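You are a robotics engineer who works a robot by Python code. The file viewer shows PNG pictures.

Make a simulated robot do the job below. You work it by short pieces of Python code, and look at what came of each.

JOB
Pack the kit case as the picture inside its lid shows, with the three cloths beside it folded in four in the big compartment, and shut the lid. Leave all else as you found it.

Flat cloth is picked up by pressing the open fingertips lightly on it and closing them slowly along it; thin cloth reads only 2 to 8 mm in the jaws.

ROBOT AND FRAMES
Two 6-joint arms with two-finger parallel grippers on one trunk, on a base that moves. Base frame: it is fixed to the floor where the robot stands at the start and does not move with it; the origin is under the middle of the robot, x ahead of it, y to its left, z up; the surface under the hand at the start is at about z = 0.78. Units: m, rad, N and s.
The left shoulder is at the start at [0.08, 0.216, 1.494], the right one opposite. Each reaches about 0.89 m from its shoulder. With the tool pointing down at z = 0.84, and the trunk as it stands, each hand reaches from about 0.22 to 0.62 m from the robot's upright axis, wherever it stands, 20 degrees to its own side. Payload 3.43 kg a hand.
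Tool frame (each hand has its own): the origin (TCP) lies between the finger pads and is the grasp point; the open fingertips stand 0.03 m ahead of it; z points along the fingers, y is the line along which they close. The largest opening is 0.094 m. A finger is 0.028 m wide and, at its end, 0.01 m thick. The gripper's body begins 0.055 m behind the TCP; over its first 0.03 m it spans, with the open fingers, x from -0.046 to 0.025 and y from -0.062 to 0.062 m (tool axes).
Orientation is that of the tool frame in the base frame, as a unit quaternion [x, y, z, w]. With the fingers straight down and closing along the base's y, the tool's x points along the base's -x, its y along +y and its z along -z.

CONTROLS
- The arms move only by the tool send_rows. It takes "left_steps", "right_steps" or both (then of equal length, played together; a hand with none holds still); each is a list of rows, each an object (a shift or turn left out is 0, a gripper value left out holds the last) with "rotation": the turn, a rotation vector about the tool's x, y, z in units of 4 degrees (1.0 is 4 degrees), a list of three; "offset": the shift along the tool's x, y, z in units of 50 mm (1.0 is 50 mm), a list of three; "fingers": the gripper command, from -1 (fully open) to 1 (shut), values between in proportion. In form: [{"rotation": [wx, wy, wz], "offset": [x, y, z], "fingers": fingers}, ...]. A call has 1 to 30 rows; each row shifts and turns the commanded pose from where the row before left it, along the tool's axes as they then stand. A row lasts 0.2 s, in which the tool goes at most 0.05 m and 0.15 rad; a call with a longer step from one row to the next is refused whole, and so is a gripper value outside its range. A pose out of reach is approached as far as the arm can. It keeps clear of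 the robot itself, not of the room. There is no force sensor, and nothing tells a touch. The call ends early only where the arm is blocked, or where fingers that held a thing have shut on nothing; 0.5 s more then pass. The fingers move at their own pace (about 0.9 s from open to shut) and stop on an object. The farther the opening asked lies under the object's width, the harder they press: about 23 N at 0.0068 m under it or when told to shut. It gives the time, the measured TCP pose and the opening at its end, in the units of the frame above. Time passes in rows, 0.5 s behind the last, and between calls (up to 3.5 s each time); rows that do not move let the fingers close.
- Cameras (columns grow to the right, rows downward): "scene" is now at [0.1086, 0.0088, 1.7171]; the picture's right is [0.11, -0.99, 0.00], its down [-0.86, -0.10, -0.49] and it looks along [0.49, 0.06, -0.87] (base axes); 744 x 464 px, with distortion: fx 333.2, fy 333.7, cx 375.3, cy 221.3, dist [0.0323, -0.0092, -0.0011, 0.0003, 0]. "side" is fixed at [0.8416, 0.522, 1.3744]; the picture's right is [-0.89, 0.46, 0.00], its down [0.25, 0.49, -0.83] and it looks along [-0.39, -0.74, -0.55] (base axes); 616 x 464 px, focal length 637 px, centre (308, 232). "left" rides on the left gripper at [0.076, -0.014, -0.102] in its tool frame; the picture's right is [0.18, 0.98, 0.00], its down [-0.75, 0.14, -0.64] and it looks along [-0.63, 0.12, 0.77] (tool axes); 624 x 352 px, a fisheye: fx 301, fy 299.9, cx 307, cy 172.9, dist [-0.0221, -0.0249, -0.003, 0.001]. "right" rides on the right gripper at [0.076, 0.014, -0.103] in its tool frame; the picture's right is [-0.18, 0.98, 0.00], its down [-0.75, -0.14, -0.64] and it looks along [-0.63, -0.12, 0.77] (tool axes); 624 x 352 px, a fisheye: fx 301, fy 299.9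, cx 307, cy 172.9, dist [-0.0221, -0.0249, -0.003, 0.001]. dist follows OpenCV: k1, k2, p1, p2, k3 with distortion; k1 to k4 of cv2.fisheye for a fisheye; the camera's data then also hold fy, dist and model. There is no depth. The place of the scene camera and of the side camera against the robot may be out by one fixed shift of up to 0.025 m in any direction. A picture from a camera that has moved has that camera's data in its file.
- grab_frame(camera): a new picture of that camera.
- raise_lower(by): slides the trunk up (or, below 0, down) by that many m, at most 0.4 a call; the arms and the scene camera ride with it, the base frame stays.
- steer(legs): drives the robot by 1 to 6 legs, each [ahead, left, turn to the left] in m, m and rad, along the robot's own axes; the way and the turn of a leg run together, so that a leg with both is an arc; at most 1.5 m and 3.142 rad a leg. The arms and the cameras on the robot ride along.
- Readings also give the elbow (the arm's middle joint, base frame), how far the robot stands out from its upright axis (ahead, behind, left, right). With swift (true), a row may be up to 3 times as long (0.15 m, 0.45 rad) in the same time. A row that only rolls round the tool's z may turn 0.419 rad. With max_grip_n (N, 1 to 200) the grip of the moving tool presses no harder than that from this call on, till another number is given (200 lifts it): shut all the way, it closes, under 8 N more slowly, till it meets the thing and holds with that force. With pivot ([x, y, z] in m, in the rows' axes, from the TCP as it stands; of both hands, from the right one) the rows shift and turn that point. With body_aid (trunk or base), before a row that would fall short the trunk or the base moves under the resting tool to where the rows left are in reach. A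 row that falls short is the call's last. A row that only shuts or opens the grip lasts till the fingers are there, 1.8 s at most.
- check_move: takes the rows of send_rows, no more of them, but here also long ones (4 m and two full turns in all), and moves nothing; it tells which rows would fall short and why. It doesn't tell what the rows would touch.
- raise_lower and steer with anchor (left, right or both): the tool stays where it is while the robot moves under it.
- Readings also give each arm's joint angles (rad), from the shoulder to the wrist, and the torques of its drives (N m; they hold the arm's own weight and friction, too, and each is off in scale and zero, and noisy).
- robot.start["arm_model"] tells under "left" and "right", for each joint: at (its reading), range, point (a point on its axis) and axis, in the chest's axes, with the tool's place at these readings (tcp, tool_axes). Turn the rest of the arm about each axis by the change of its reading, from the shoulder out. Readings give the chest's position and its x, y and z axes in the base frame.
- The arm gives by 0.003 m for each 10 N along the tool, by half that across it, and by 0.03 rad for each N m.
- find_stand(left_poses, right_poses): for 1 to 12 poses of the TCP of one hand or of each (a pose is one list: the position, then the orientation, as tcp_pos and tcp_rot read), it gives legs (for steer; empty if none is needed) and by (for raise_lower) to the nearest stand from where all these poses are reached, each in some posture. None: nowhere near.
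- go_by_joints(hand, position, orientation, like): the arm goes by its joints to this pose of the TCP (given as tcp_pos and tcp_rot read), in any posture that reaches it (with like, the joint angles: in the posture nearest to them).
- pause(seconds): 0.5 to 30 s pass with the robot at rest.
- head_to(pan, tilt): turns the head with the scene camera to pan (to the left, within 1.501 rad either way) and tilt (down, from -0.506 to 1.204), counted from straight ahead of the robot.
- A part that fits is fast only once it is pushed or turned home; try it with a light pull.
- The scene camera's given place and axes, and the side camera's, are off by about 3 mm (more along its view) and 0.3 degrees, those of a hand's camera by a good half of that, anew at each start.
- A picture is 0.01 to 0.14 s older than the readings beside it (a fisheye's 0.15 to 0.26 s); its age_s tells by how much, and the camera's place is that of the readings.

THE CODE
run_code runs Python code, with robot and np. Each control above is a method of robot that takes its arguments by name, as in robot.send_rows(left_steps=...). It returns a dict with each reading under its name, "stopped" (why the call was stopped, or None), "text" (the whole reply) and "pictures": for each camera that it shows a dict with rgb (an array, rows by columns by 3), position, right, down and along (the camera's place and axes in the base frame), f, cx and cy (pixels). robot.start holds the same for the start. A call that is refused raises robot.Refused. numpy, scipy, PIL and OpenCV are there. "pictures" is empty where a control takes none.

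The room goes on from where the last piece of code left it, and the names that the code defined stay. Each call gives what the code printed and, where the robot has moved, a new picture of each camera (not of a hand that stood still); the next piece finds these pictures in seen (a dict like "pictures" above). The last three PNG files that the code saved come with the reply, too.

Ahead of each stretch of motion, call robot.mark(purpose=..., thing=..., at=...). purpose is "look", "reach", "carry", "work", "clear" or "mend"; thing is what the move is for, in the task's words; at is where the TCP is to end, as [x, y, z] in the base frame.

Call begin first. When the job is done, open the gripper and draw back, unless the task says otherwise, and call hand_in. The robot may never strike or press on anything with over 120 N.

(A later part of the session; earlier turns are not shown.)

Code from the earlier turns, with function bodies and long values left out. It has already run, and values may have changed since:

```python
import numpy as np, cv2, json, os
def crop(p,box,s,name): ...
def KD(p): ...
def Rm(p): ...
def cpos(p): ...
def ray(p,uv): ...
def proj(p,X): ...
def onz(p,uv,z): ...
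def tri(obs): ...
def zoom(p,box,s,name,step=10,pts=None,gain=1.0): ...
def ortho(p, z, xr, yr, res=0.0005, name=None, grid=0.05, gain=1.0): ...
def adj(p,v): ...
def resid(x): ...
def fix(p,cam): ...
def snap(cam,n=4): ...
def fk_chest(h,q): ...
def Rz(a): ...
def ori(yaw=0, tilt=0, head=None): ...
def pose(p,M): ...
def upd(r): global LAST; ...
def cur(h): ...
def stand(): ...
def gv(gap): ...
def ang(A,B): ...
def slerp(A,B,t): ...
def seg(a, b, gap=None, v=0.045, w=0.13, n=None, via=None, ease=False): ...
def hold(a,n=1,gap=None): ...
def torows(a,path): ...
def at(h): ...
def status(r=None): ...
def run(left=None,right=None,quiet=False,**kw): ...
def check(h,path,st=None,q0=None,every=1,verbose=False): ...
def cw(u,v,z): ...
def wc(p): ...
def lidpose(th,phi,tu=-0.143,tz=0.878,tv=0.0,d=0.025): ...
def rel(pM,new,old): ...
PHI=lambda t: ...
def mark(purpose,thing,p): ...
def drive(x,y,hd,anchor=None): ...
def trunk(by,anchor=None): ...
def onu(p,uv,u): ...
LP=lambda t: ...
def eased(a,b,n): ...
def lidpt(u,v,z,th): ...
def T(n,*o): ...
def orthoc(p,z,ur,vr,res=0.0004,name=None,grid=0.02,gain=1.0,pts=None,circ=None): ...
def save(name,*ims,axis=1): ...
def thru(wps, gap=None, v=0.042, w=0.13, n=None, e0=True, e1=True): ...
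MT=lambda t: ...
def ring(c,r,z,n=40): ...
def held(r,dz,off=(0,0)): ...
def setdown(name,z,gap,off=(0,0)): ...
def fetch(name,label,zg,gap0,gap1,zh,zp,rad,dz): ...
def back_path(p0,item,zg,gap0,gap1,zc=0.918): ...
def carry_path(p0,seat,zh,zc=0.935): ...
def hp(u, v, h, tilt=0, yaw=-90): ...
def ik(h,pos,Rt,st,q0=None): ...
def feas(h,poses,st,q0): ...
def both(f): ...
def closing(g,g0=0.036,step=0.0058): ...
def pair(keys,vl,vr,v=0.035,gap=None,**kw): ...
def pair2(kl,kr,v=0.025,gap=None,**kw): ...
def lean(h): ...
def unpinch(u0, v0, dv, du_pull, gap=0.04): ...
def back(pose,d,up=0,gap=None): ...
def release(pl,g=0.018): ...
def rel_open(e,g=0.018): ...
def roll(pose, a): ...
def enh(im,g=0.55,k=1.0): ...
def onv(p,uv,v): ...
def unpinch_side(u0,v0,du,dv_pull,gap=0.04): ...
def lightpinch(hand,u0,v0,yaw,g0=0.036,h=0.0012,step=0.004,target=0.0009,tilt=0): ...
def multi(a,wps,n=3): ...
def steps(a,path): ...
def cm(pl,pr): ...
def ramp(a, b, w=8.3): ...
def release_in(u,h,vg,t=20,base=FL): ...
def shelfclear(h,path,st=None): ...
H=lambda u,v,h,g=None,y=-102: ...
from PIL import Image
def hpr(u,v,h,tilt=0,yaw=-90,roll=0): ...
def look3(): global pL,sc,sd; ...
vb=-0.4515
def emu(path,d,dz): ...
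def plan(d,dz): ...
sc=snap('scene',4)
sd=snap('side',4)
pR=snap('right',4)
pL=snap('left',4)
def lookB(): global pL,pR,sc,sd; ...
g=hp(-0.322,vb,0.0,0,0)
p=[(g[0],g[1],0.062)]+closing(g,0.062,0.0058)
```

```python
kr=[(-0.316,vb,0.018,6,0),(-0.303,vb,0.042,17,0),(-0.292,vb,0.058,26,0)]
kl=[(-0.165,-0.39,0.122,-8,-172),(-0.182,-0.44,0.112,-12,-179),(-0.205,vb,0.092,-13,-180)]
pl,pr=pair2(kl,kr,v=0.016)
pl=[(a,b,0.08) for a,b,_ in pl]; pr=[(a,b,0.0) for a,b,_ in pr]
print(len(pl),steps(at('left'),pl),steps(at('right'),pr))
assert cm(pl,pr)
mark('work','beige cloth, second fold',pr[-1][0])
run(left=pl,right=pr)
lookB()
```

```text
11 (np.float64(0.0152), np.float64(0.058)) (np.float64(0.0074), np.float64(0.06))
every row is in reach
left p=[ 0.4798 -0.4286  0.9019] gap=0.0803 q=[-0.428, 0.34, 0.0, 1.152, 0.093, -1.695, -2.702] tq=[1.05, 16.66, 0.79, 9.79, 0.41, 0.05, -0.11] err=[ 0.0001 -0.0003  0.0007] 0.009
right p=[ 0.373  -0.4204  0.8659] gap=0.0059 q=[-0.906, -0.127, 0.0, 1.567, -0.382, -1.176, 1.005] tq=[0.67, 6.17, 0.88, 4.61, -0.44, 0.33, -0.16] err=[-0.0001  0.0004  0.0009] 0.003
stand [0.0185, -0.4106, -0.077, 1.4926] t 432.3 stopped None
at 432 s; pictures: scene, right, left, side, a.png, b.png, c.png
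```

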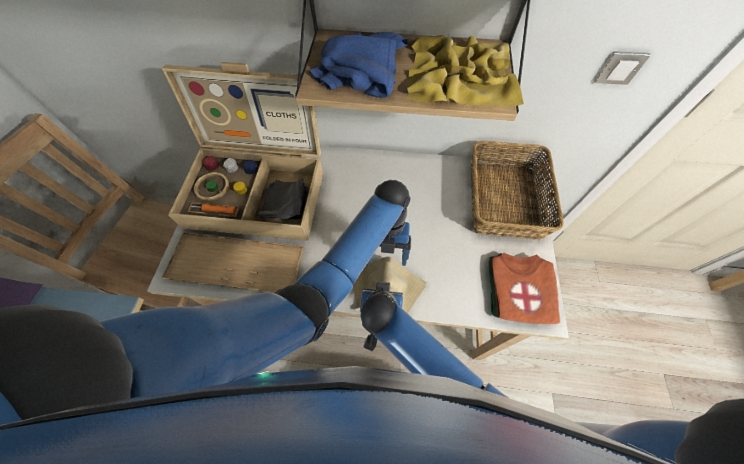

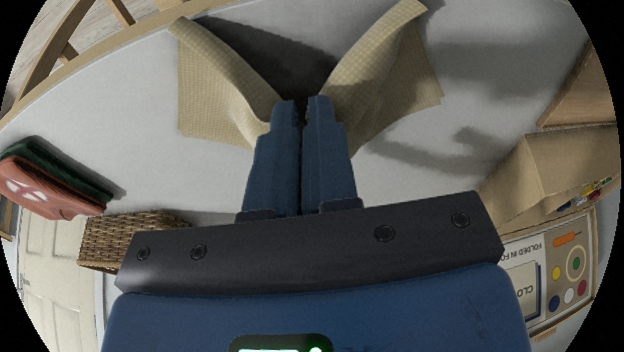

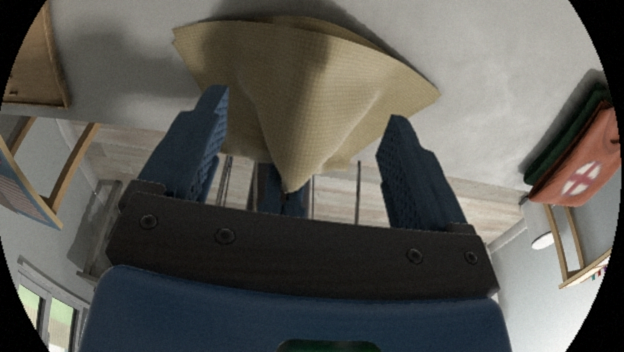

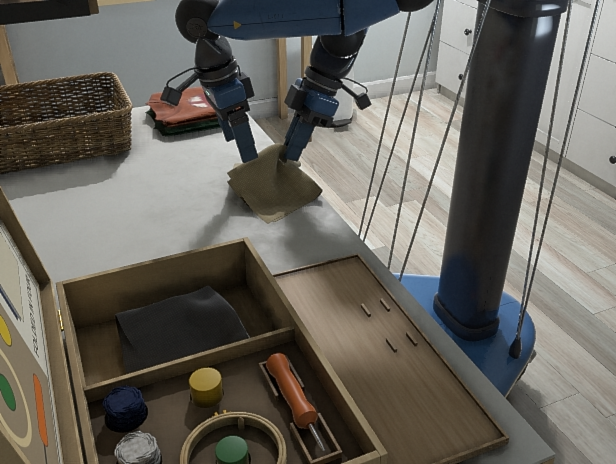

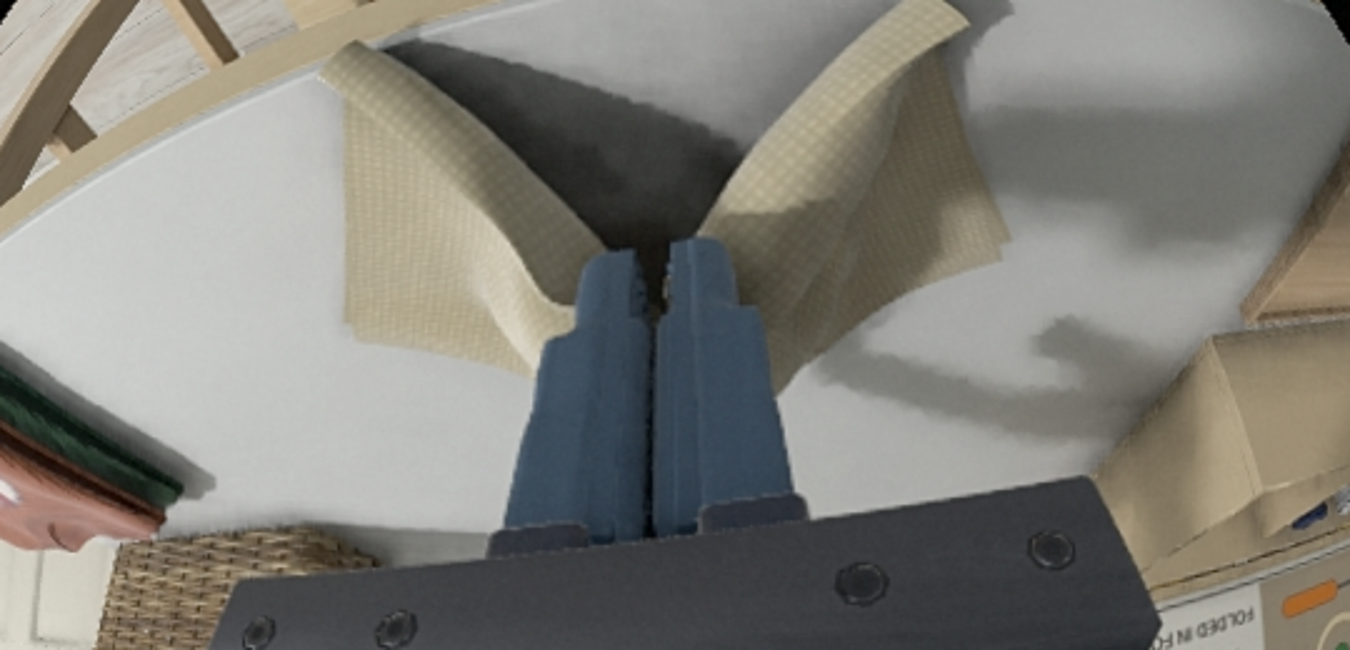

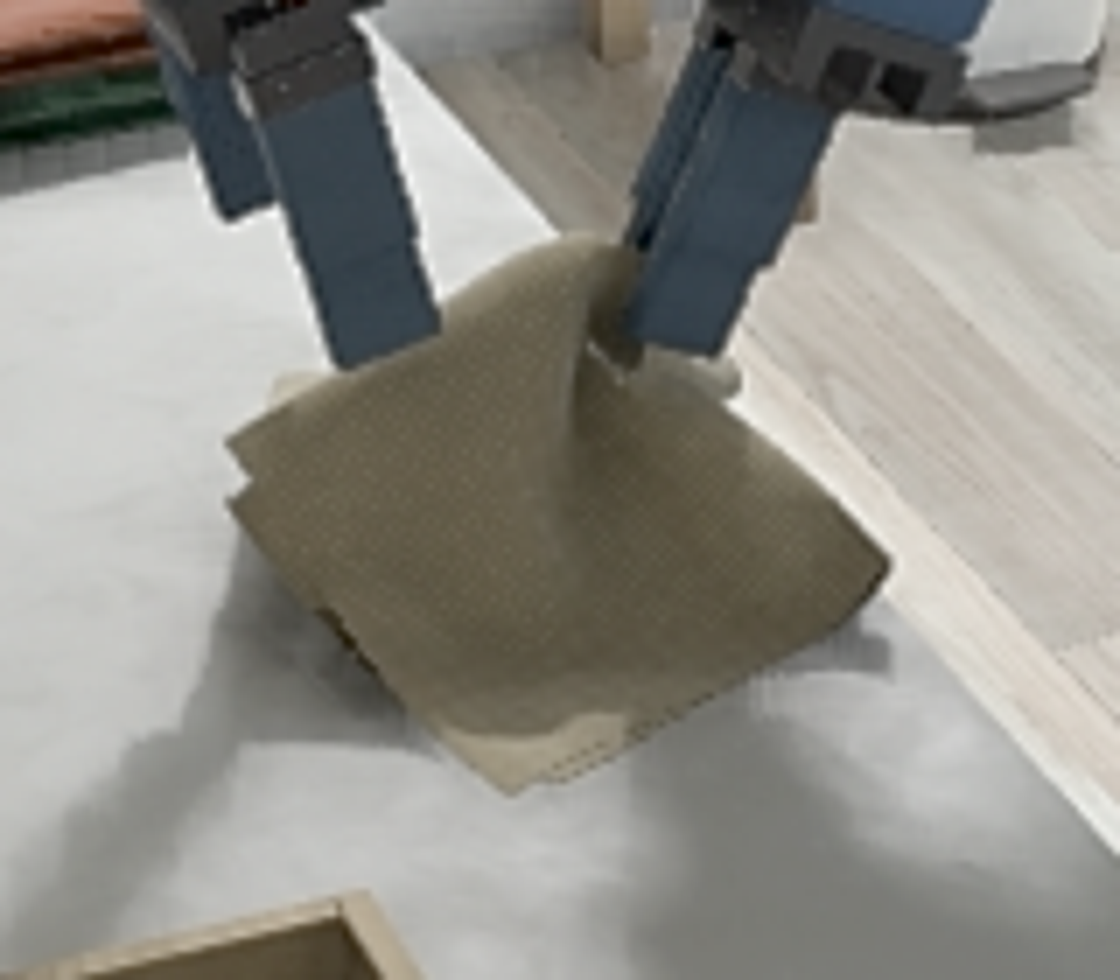

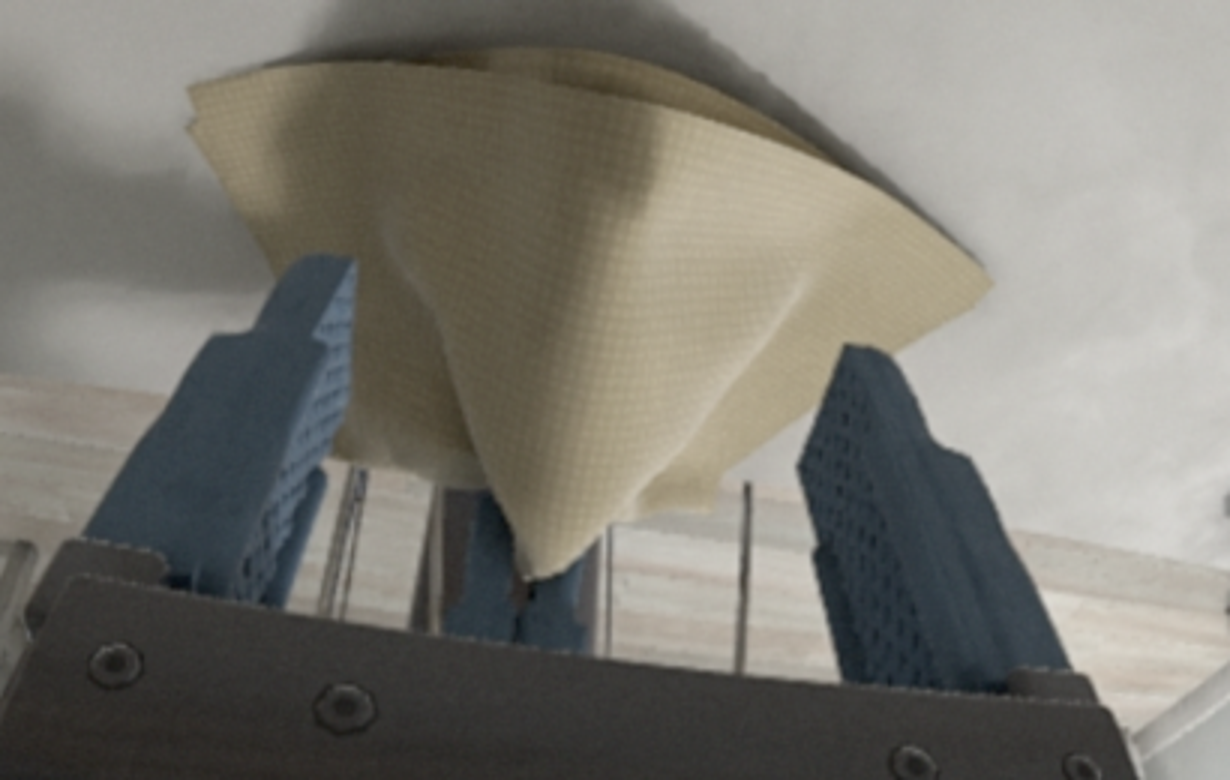

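```python
sd=snap('side',8); pL=snap('left',6); sc=snap('scene',6)
zoom(sd,(215,130,335,235),9,'a.png',step=5,gain=1.7)
zoom(pL,(160,0,460,220),4,'b.png',step=10,gain=1.2)
zoom(sc,(340,240,440,330),10,'c.png',step=5)
for px in [(227,173),(240,166),(258,154),(270,145.5),(277,143),(284,146),(227.5,181.5)]:
    print(px,np.round(onv(sd,px,vb),4))
T('left far corner',(sd,(268,223.5)),(pL,(173,29.5)))
T('left far corner inner',(sd,(274,222)),(pL,(172.5,42)))
print(np.round(wc(onz(pL,(441,94.5),0.783)),4))
T('outer far crest',(sd,(227,173)),(pL,(315,31)))
T('inner far crest',(sd,(227.5,181.5)),(pL,(305,17)))
```

```text
(227, 173) [-0.1761 -0.4515  0.831 ]
(240, 166) [-0.2007 -0.4515  0.8396]
(258, 154) [-0.2353 -0.4515  0.8562]
(270, 145.5) [-0.2584 -0.4515  0.8682]
(277, 143) [-0.2718 -0.4515  0.8705]
(284, 146) [-0.285  -0.4515  0.8621]
(227.5, 181.5) [-0.1758 -0.4515  0.814 ]
left far corner [ 0.4763 -0.3174  0.7812] [-0.2094 -0.3412  0.7812] [[-0.3, 0.1], [-0.1, 0.6]]
left far corner inner [ 0.4654 -0.316   0.782 ] [-0.2204 -0.3405  0.782 ] [[-0.0, -0.0], [-0.0, 0.0]]
[-0.2246 -0.5705  0.783 ]
outer far crest [ 0.504  -0.4268  0.8323] [-0.1742 -0.4483  0.8323] [[-0.6, 0.3], [-0.4, 2.0]]
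inner far crest [ 0.5066 -0.4203  0.8192] [-0.172  -0.4416  0.8192] [[-0.6, 0.3], [-0.4, 1.8]]
at 432 s; pictures: a.png, b.png, c.png
```

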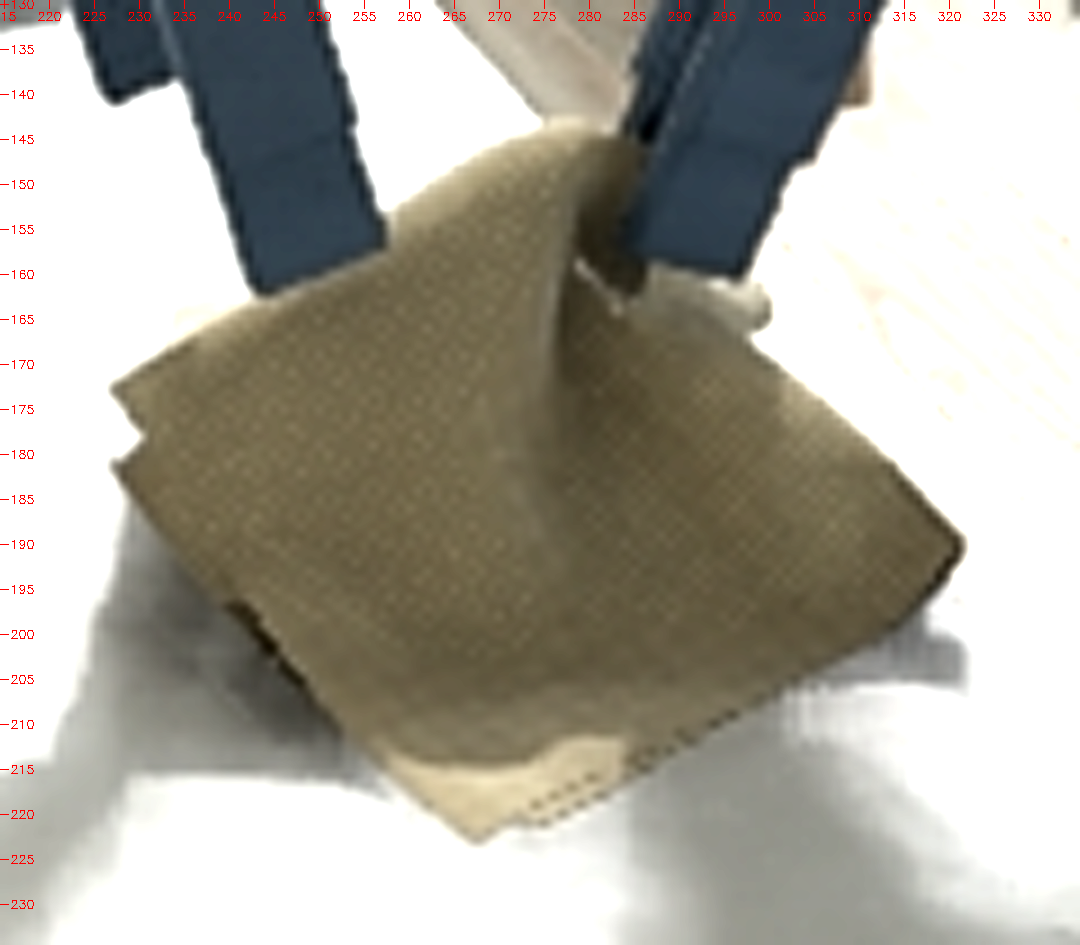

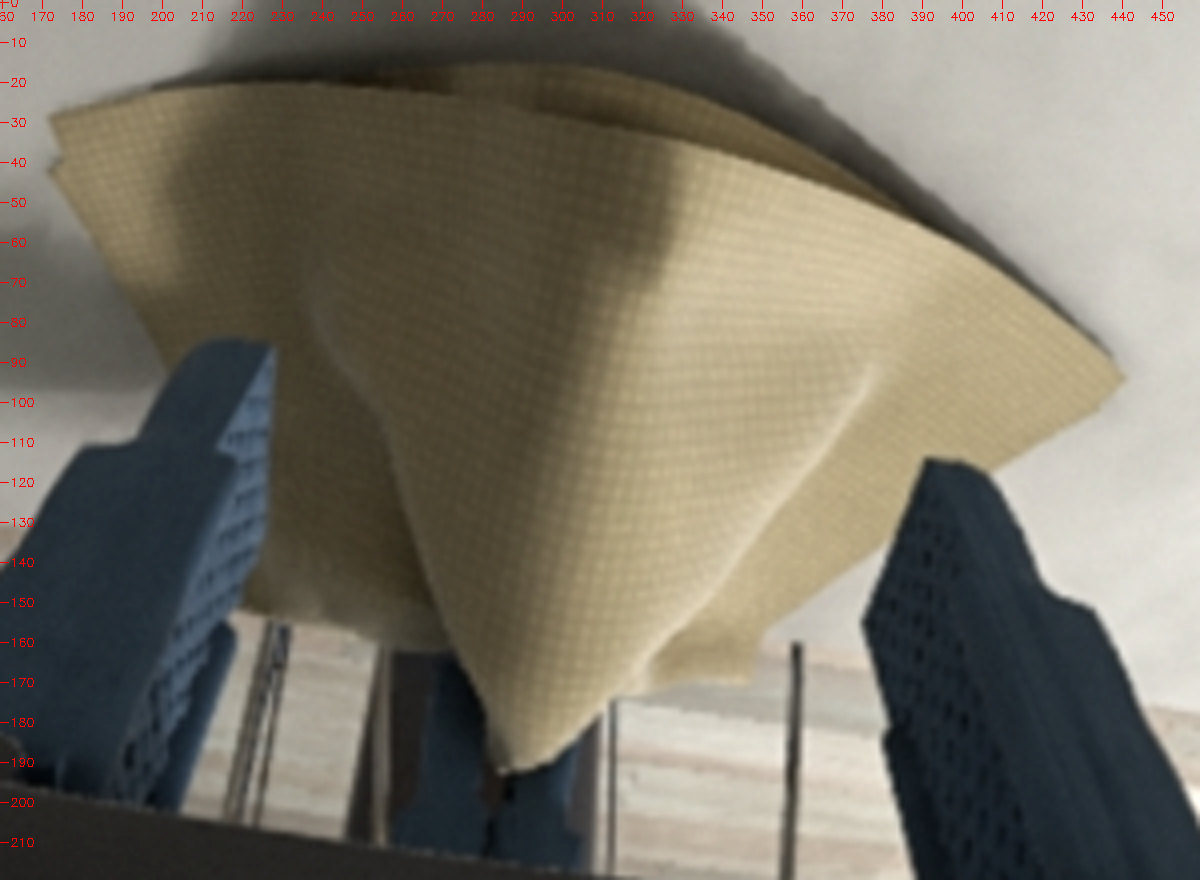

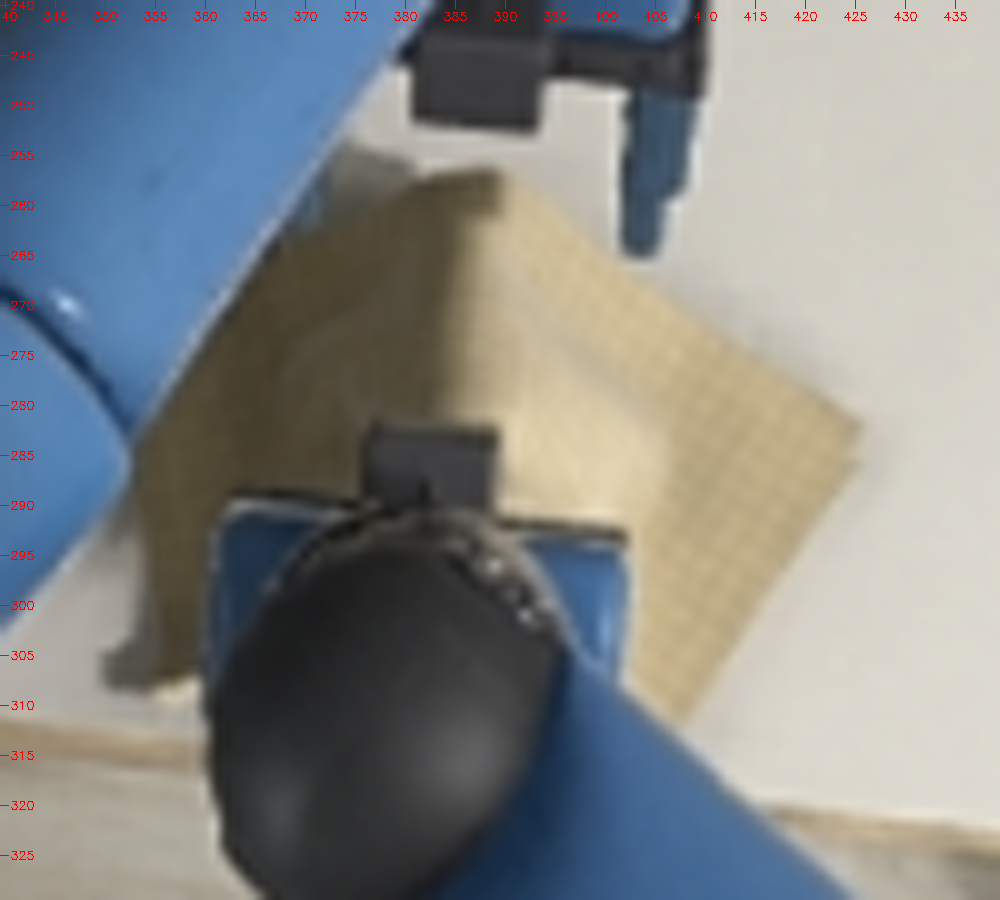

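```python
kr=[(-0.312,vb,0.050,26,0),(-0.340,vb,0.046,26,0)]
kl=[(-0.222,vb,0.092,-13,-180),(-0.243,vb,0.090,-13,-180)]
pl,pr=pair2(kl,kr,v=0.010)
pl=[(a,b,0.08) for a,b,_ in pl]; pr=[(a,b,0.0) for a,b,_ in pr]
print(len(pl),steps(at('left'),pl),steps(at('right'),pr))
assert cm(pl,pr)
mark('work','beige cloth, second fold',pr[-1][0])
run(left=pl,right=pr)
lookB()
```

```text
7 (np.float64(0.0072), np.float64(0.0)) (np.float64(0.0089), np.float64(0.0))
every row is in reach
left p=[ 0.4419 -0.4258  0.9002] gap=0.0803 q=[-0.464, 0.232, 0.0, 1.304, 0.099, -1.733, -2.669] tq=[0.2, 14.45, 0.45, 10.3, 0.35, -0.04, -0.06] err=[ 0.0001 -0.0002  0.001 ] 0.005
right p=[ 0.325  -0.4177  0.8542] gap=0.0059 q=[-1.042, -0.194, 0.0, 1.592, -0.419, -1.19, 1.157] tq=[0.59, 4.92, 0.73, 4.57, -0.45, 0.16, -0.15] err=[-0.0002 -0.0002  0.0012] 0.003
stand [0.0185, -0.4106, -0.077, 1.4926] t 434.1 stopped None
at 434 s; pictures: scene, right, left, side, a.png, b.png, c.png
```

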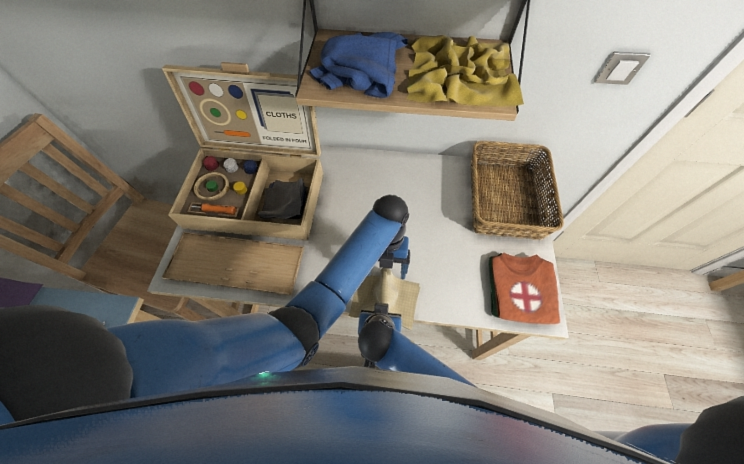

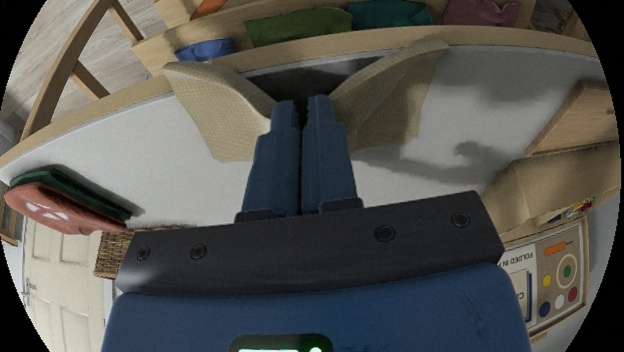

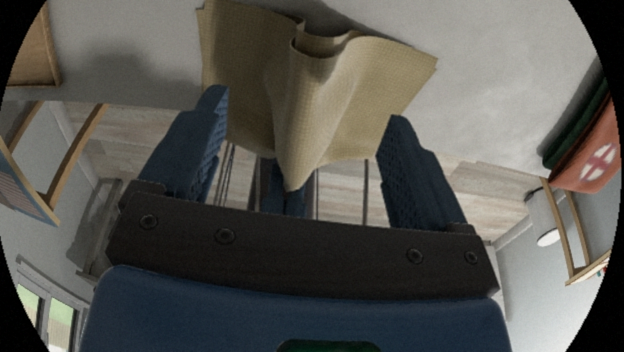

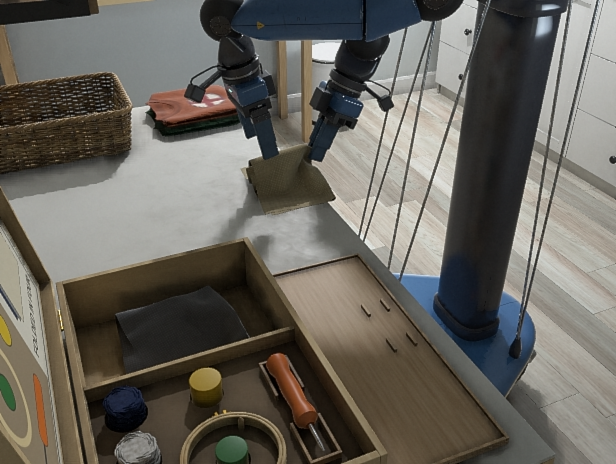

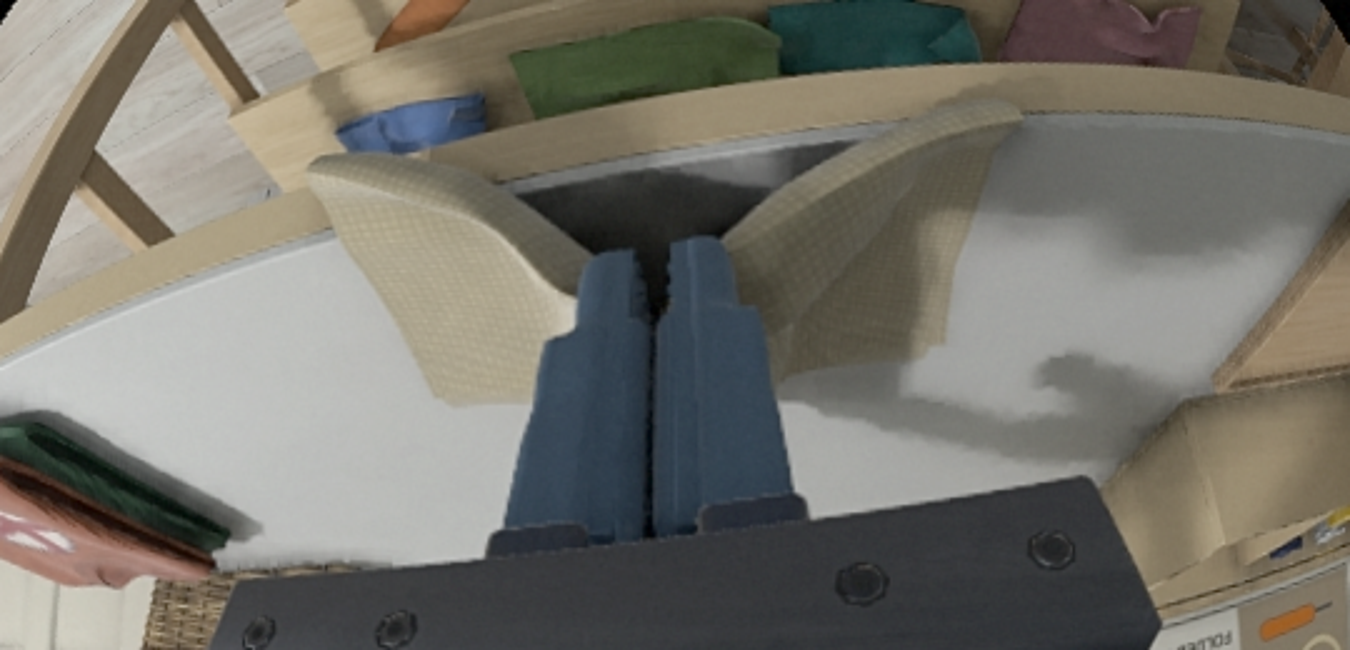

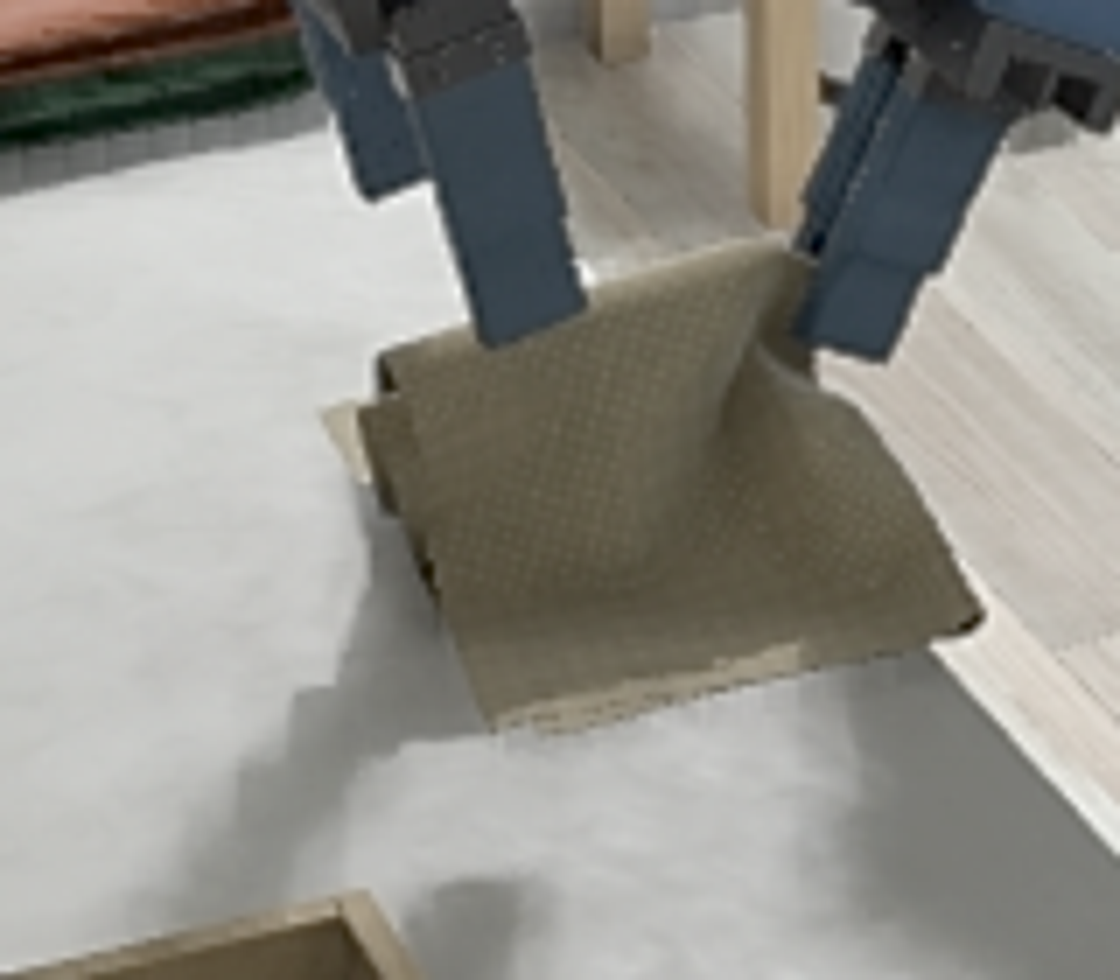

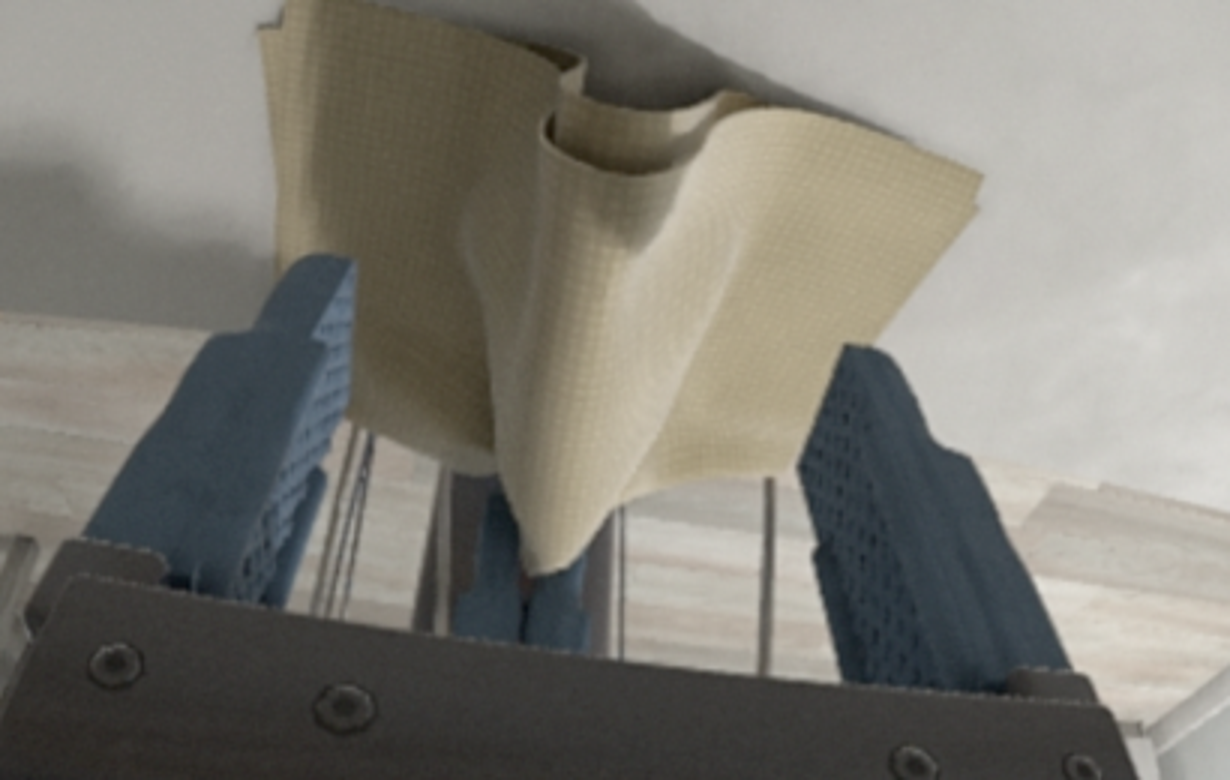

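```python
for px in [(249,160.5),(262,156.5),(280,149.5),(295,145.5),(305,143.5),(246.5,168.5)]:
    print(px,np.round(onv(sd,px,vb),4))
T('outer far crest',(sd,(250,160)),(pL,(316,58)))
T('inner far crest',(sd,(247,168)),(pL,(325,36)))
T('left far inner corner',(sd,(275,215)),(pL,(196.5,9.5)))
print(np.round(wc(onz(pL,(437.5,58.5),0.783)),4),np.round(wc(onz(pL,(436.5,69.5),0.783)),4))
for px in [(292,60),(332,70),(287,110),(322,110),(295,150),(292,190)]:
    print(px,[np.round(wc(onz(pL,px,z)),3) for z in (0.835,0.85)])
g=hp(-0.276,vb-0.001,0.037,-12,-181)
pl=thru([at('left'),hp(-0.268,vb-0.001,0.062,-12,-181),g],gap=0.06,n=6); pr=hold(at('right'),6,0.0)
check('left',pl); cm(pl,pr)
```

```text
(249, 160.5) [-0.2179 -0.4515  0.8469]
(262, 156.5) [-0.2425 -0.4515  0.8498]
(280, 149.5) [-0.2771 -0.4515  0.8567]
(295, 145.5) [-0.3063 -0.4515  0.8589]
(305, 143.5) [-0.326  -0.4515  0.8591]
(246.5, 168.5) [-0.2124 -0.4515  0.8322]
outer far crest [ 0.4589 -0.4261  0.8477] [-0.2192 -0.4508  0.8477] [[-0.3, 0.1], [-0.2, 0.9]]
inner far crest [ 0.4643 -0.43    0.8311] [-0.2135 -0.4543  0.8311] [[-0.4, 0.2], [-0.4, 1.3]]
left far inner corner [ 0.4555 -0.3367  0.7807] [-0.2288 -0.3618  0.7807] [[-0.9, 0.5], [-0.5, 2.2]]
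[-0.2299 -0.5495  0.783 ] [-0.24   -0.5533  0.783 ]
(292, 60) [array([-0.23 , -0.439,  0.835]), array([-0.221, -0.439,  0.85 ])]
(332, 70) [array([-0.232, -0.463,  0.835]), array([-0.223, -0.46 ,  0.85 ])]
(287, 110) [array([-0.269, -0.441,  0.835]), array([-0.256, -0.441,  0.85 ])]
(322, 110) [array([-0.264, -0.464,  0.835]), array([-0.251, -0.461,  0.85 ])]
(295, 150) [array([-0.307, -0.452,  0.835]), array([-0.29 , -0.451,  0.85 ])]
(292, 190) [array([-0.36 , -0.457,  0.835]), array([-0.338, -0.455,  0.85 ])]
left rows 6 worst 0.0000 qmin [-0.51  0.17  0.    1.21  0.1  -1.71 -2.66] qmax [-0.48  0.22  0.    1.31  0.1  -1.57 -2.65] elbow zmin 1.14 max dq 0.04
every row is in reach
at 434 s; pictures: scene, side
```

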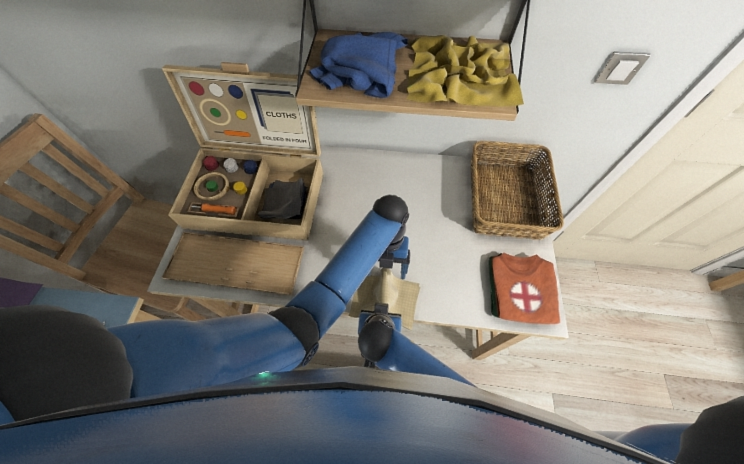

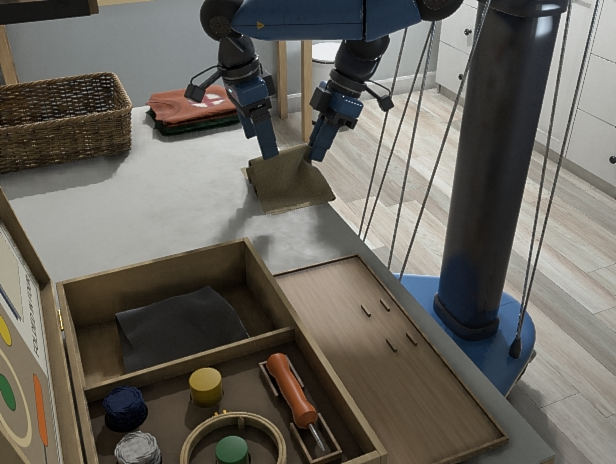

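```python
g=hp(-0.279,vb-0.001,0.039,-10,-181)
mid=hp(-0.2775,vb-0.001,0.047,-10,-181)
p1=thru([at('left'),hp(-0.268,vb-0.001,0.068,-11,-181),mid],v=0.016,e1=False)
p1=[(a,b,x) for (a,b,_),x in zip(p1,np.linspace(0.074,0.05,len(p1)))]
p2=[(a,b,x) for (a,b,_),x in zip(seg(mid,g,n=4),[0.042,0.034,0.026,0.019])]
pl=p1+p2+[(g[0],g[1],0.013),(g[0],g[1],0.0)]
assert cm(pl,hold(at('right'),len(pl),0.0))
mark('reach','beige cloth, all four plies at the second fold',g[0])
run(left=pl)
lookB()
```

```text
every row is in reach
left p=[ 0.4049 -0.4245  0.8493] gap=0.0067 q=[-0.52, 0.14, 0.0, 1.271, 0.087, -1.559, -2.644] tq=[1.37, 13.13, 0.61, 9.64, 0.21, 0.11, -0.11] err=[ 0.0006 -0.0005  0.0008] 0.006
right p=[ 0.3251 -0.4178  0.8538] gap=0.0059 q=[-1.042, -0.194, 0.0, 1.59, -0.419, -1.19, 1.157] tq=[0.72, 5.38, 0.91, 4.6, -0.47, 0.25, -0.16] err=[-0.0001 -0.0003  0.0008] 0.003
stand [0.0185, -0.4106, -0.077, 1.4926] t 437.3 stopped None
at 437 s; pictures: scene, left, side, a.png, b.png, c.png
```

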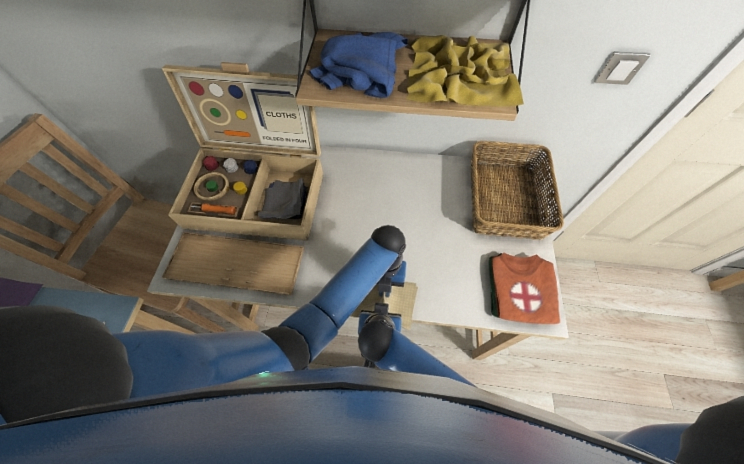

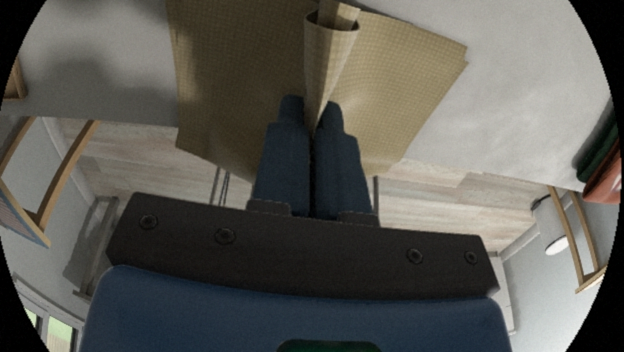

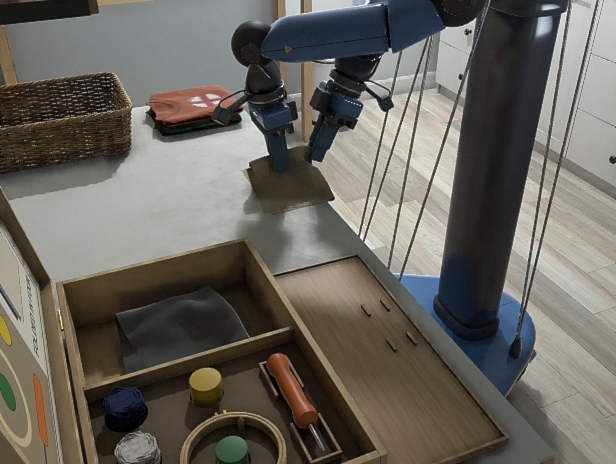

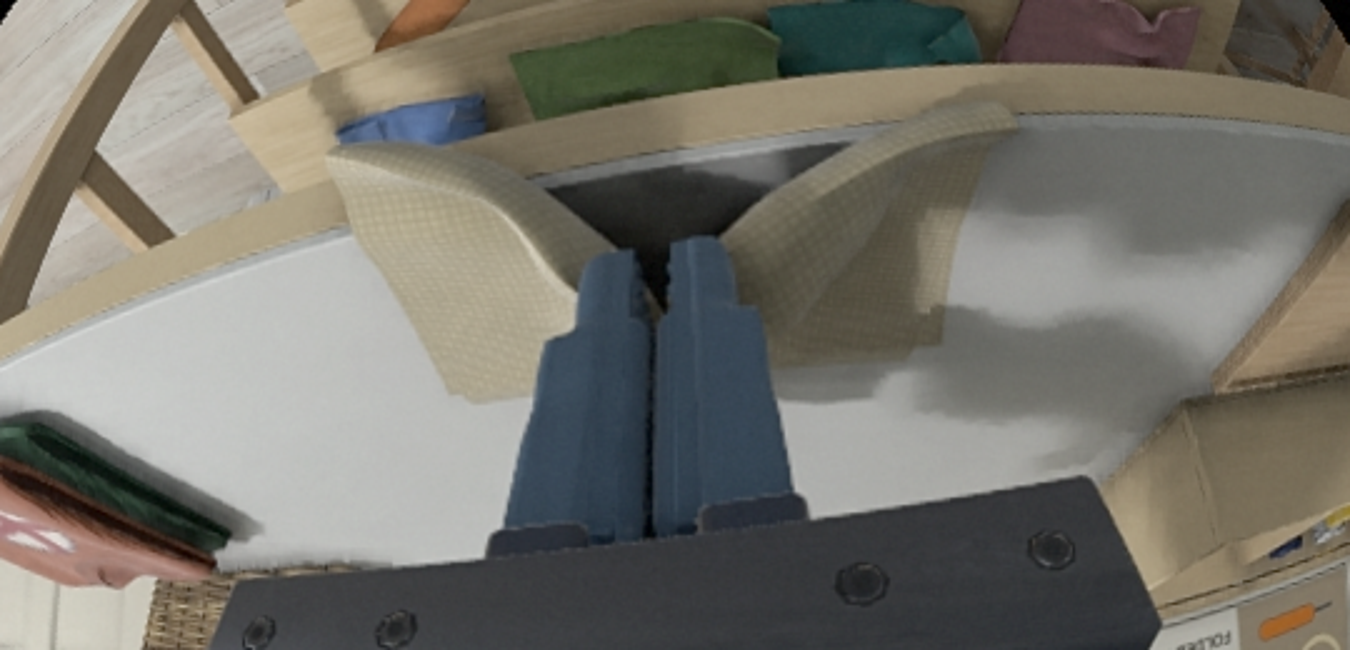

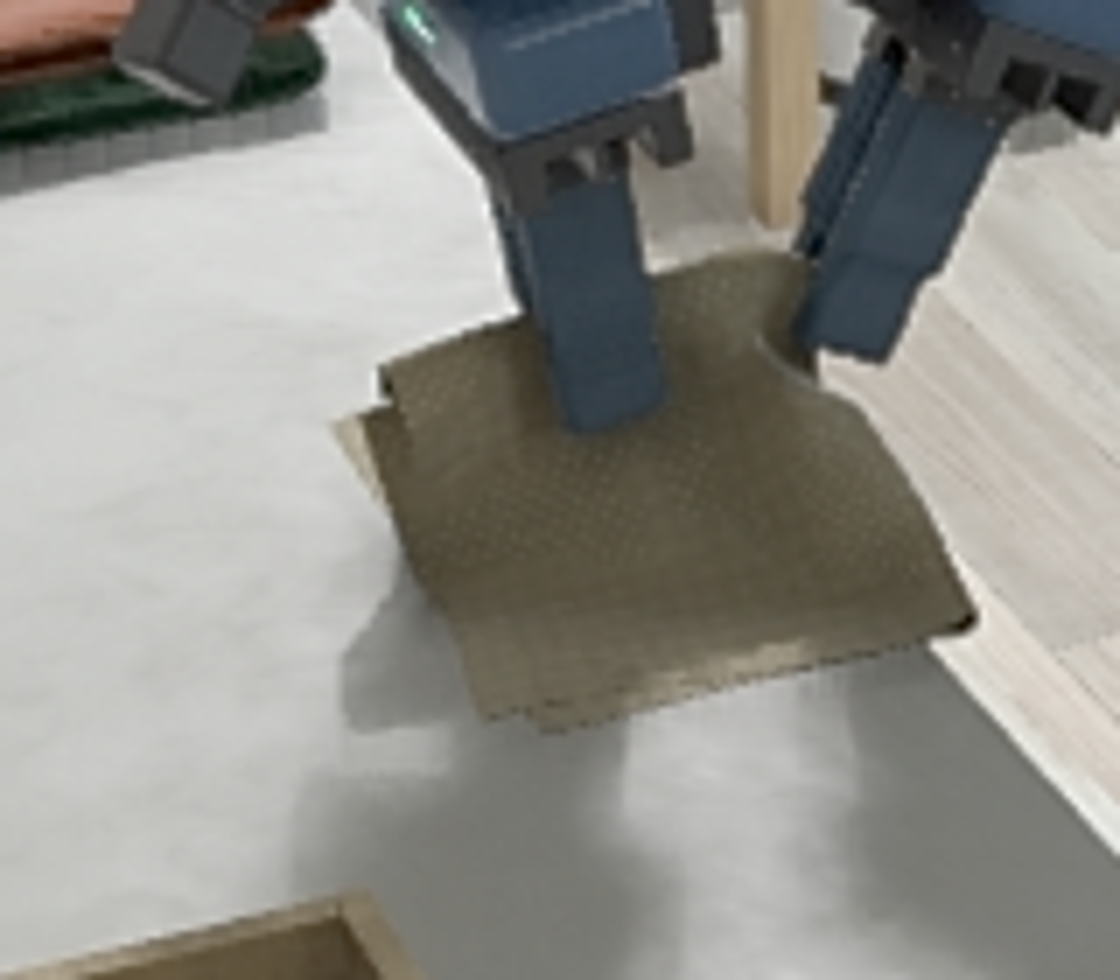

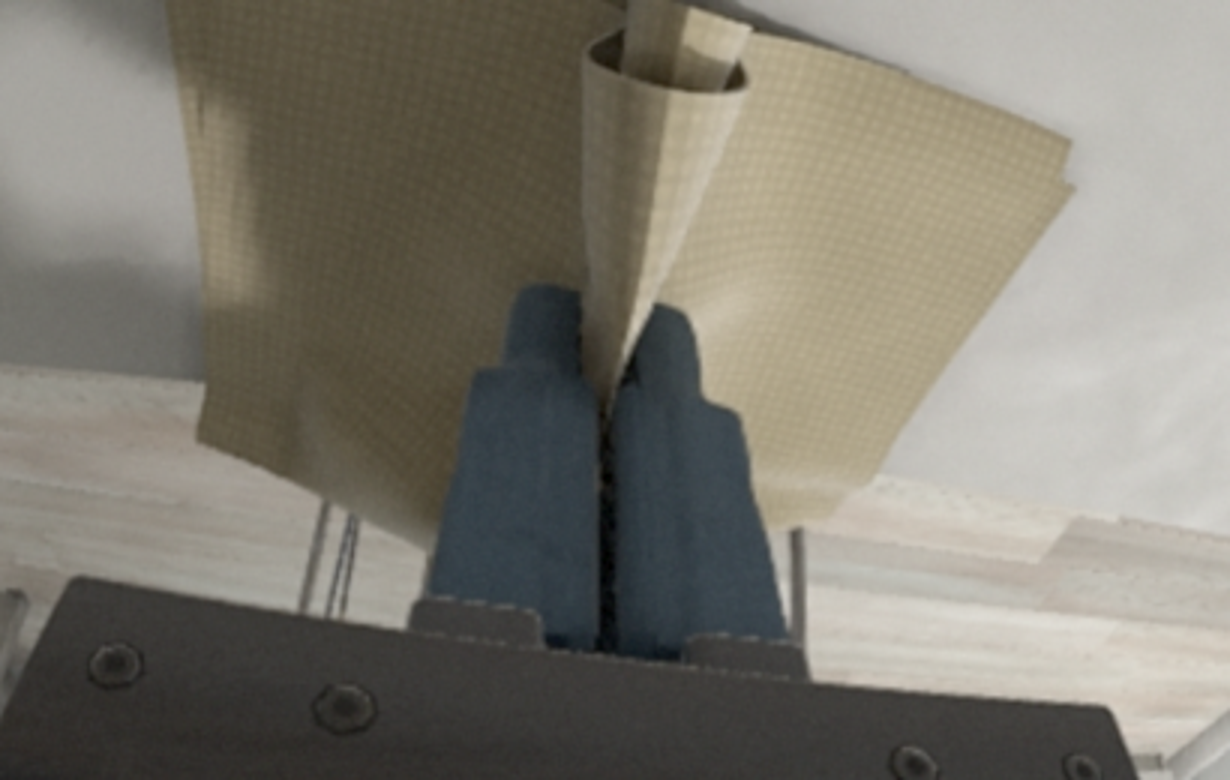

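```python
g=at('left'); e=at('right')
pr=[(e[0],e[1],0.018),(e[0],e[1],0.026)]+thru([e,hp(-0.362,vb-0.002,0.066,26,-1),hp(-0.372,vb-0.04,0.095,24,-14),hp(-0.35,vb-0.12,0.115,18,-38),hp(-0.32,vb-0.19,0.125,12,-60)],gap=0.03,v=0.034)
nl=22
pl=hold(g,5,0.0)+thru([g,hp(-0.276,vb,0.075,-5,-180),hp(-0.268,vb+0.005,0.14,-2,-175),hp(-0.245,vb+0.03,0.212,-1,-150)],gap=0.0,v=0.022,w=0.07)
n=max(len(pl),len(pr)); pl+=hold(pl[-1],n-len(pl),0.0); pr+=hold(pr[-1],n-len(pr),0.03)
print(n,steps(g,pl),steps(e,pr)); check('left',pl); check('right',pr)
assert cm(pl,pr)
mark('carry','beige cloth into the big compartment',pl[-1][0])
run(left=pl,right=pr)
sc=snap('scene',3); sd=snap('side',4); pL=snap('left',3)
Image.fromarray(enh(sd['rgb'][30:220,170:360],0.7,1.0)).resize((950,950),Image.BICUBIC).save('a.png')
Image.fromarray(enh(pL['rgb'][0:260,110:520],0.7,1.0)).resize((1230,780),Image.BICUBIC).save('b.png')
```

```text
18 (np.float64(0.0206), np.float64(0.066)) (np.float64(0.0276), np.float64(0.122))
left rows 18 worst 0.0000 qmin [-0.55  0.05  0.    1.26  0.01 -1.99 -2.63] qmax [-0.46  0.14  0.    1.88  0.09 -1.56 -2.15] elbow zmin 1.13 max dq 0.11
right rows 18 worst 0.0000 qmin [-1.11 -0.45  0.    1.59 -0.42 -1.45  1.15] qmax [-0.2  -0.2   0.    2.06 -0.04 -1.18  1.35] elbow zmin 1.13 max dq 0.14
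right hand would fall short: row 4 (row 4: the arm would meet the robot's body; short by 0.025 m and 0.07 rad; another posture of the arm reaches the last pose; with body_aid the robot looks for a place from which the rows are in reach)
Traceback (most recent call last):
  File "code166", line 8, in <module>
    assert cm(pl,pr)
           ~~^^^^^^^
AssertionError
at 437 s; pictures: scene, side
```

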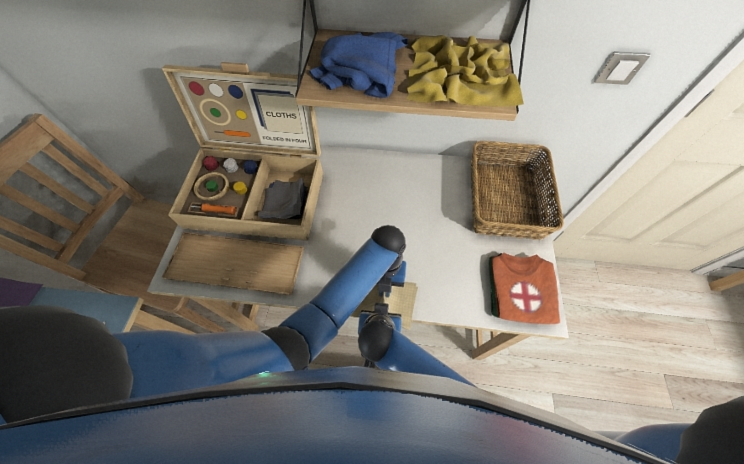

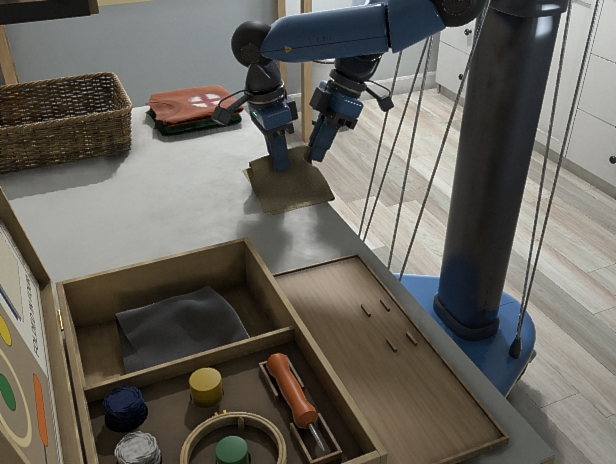

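```python
good=[]
for w1,w2,w3 in [((-0.358,vb-0.001,0.064,20,-1),(-0.365,vb-0.03,0.088,17,-10),(-0.345,vb-0.11,0.11,14,-35)),
                 ((-0.352,vb-0.001,0.068,21,-1),(-0.355,vb-0.03,0.092,19,-10),(-0.34,vb-0.11,0.11,14,-35)),
                 ((-0.346,vb-0.001,0.072,24,-1),(-0.346,vb-0.03,0.094,22,-10),(-0.335,vb-0.11,0.11,16,-35)),
                 ((-0.362,vb-0.001,0.058,17,-1),(-0.372,vb-0.03,0.080,14,-10),(-0.35,vb-0.11,0.11,12,-35))]:
    pr=[(e[0],e[1],0.018),(e[0],e[1],0.026)]+thru([e,hp(*w1),hp(*w2),hp(*w3),hp(-0.32,vb-0.19,0.125,12,-60)],gap=0.03,v=0.034)
    pl=hold(g,5,0.0)+thru([g,hp(-0.274,vb,0.07,-7,-180),hp(-0.266,vb+0.005,0.14,-2,-175),hp(-0.245,vb+0.03,0.212,0,-150)],gap=0.0,v=0.022,w=0.07)
    n=max(len(pl),len(pr)); pl+=hold(pl[-1],n-len(pl),0.0); pr+=hold(pr[-1],n-len(pr),0.03)
    print(w1)
    if cm(pl,pr): good.append((pl,pr))
print(len(good))
```

```text
(-0.358, -0.4525, 0.064, 20, -1)
every row is in reach
(-0.352, -0.4525, 0.068, 21, -1)
every row is in reach
(-0.346, -0.4525, 0.072, 24, -1)
every row is in reach
(-0.362, -0.4525, 0.058, 17, -1)
every row is in reach
4
at 437 s; pictures: scene, side
```

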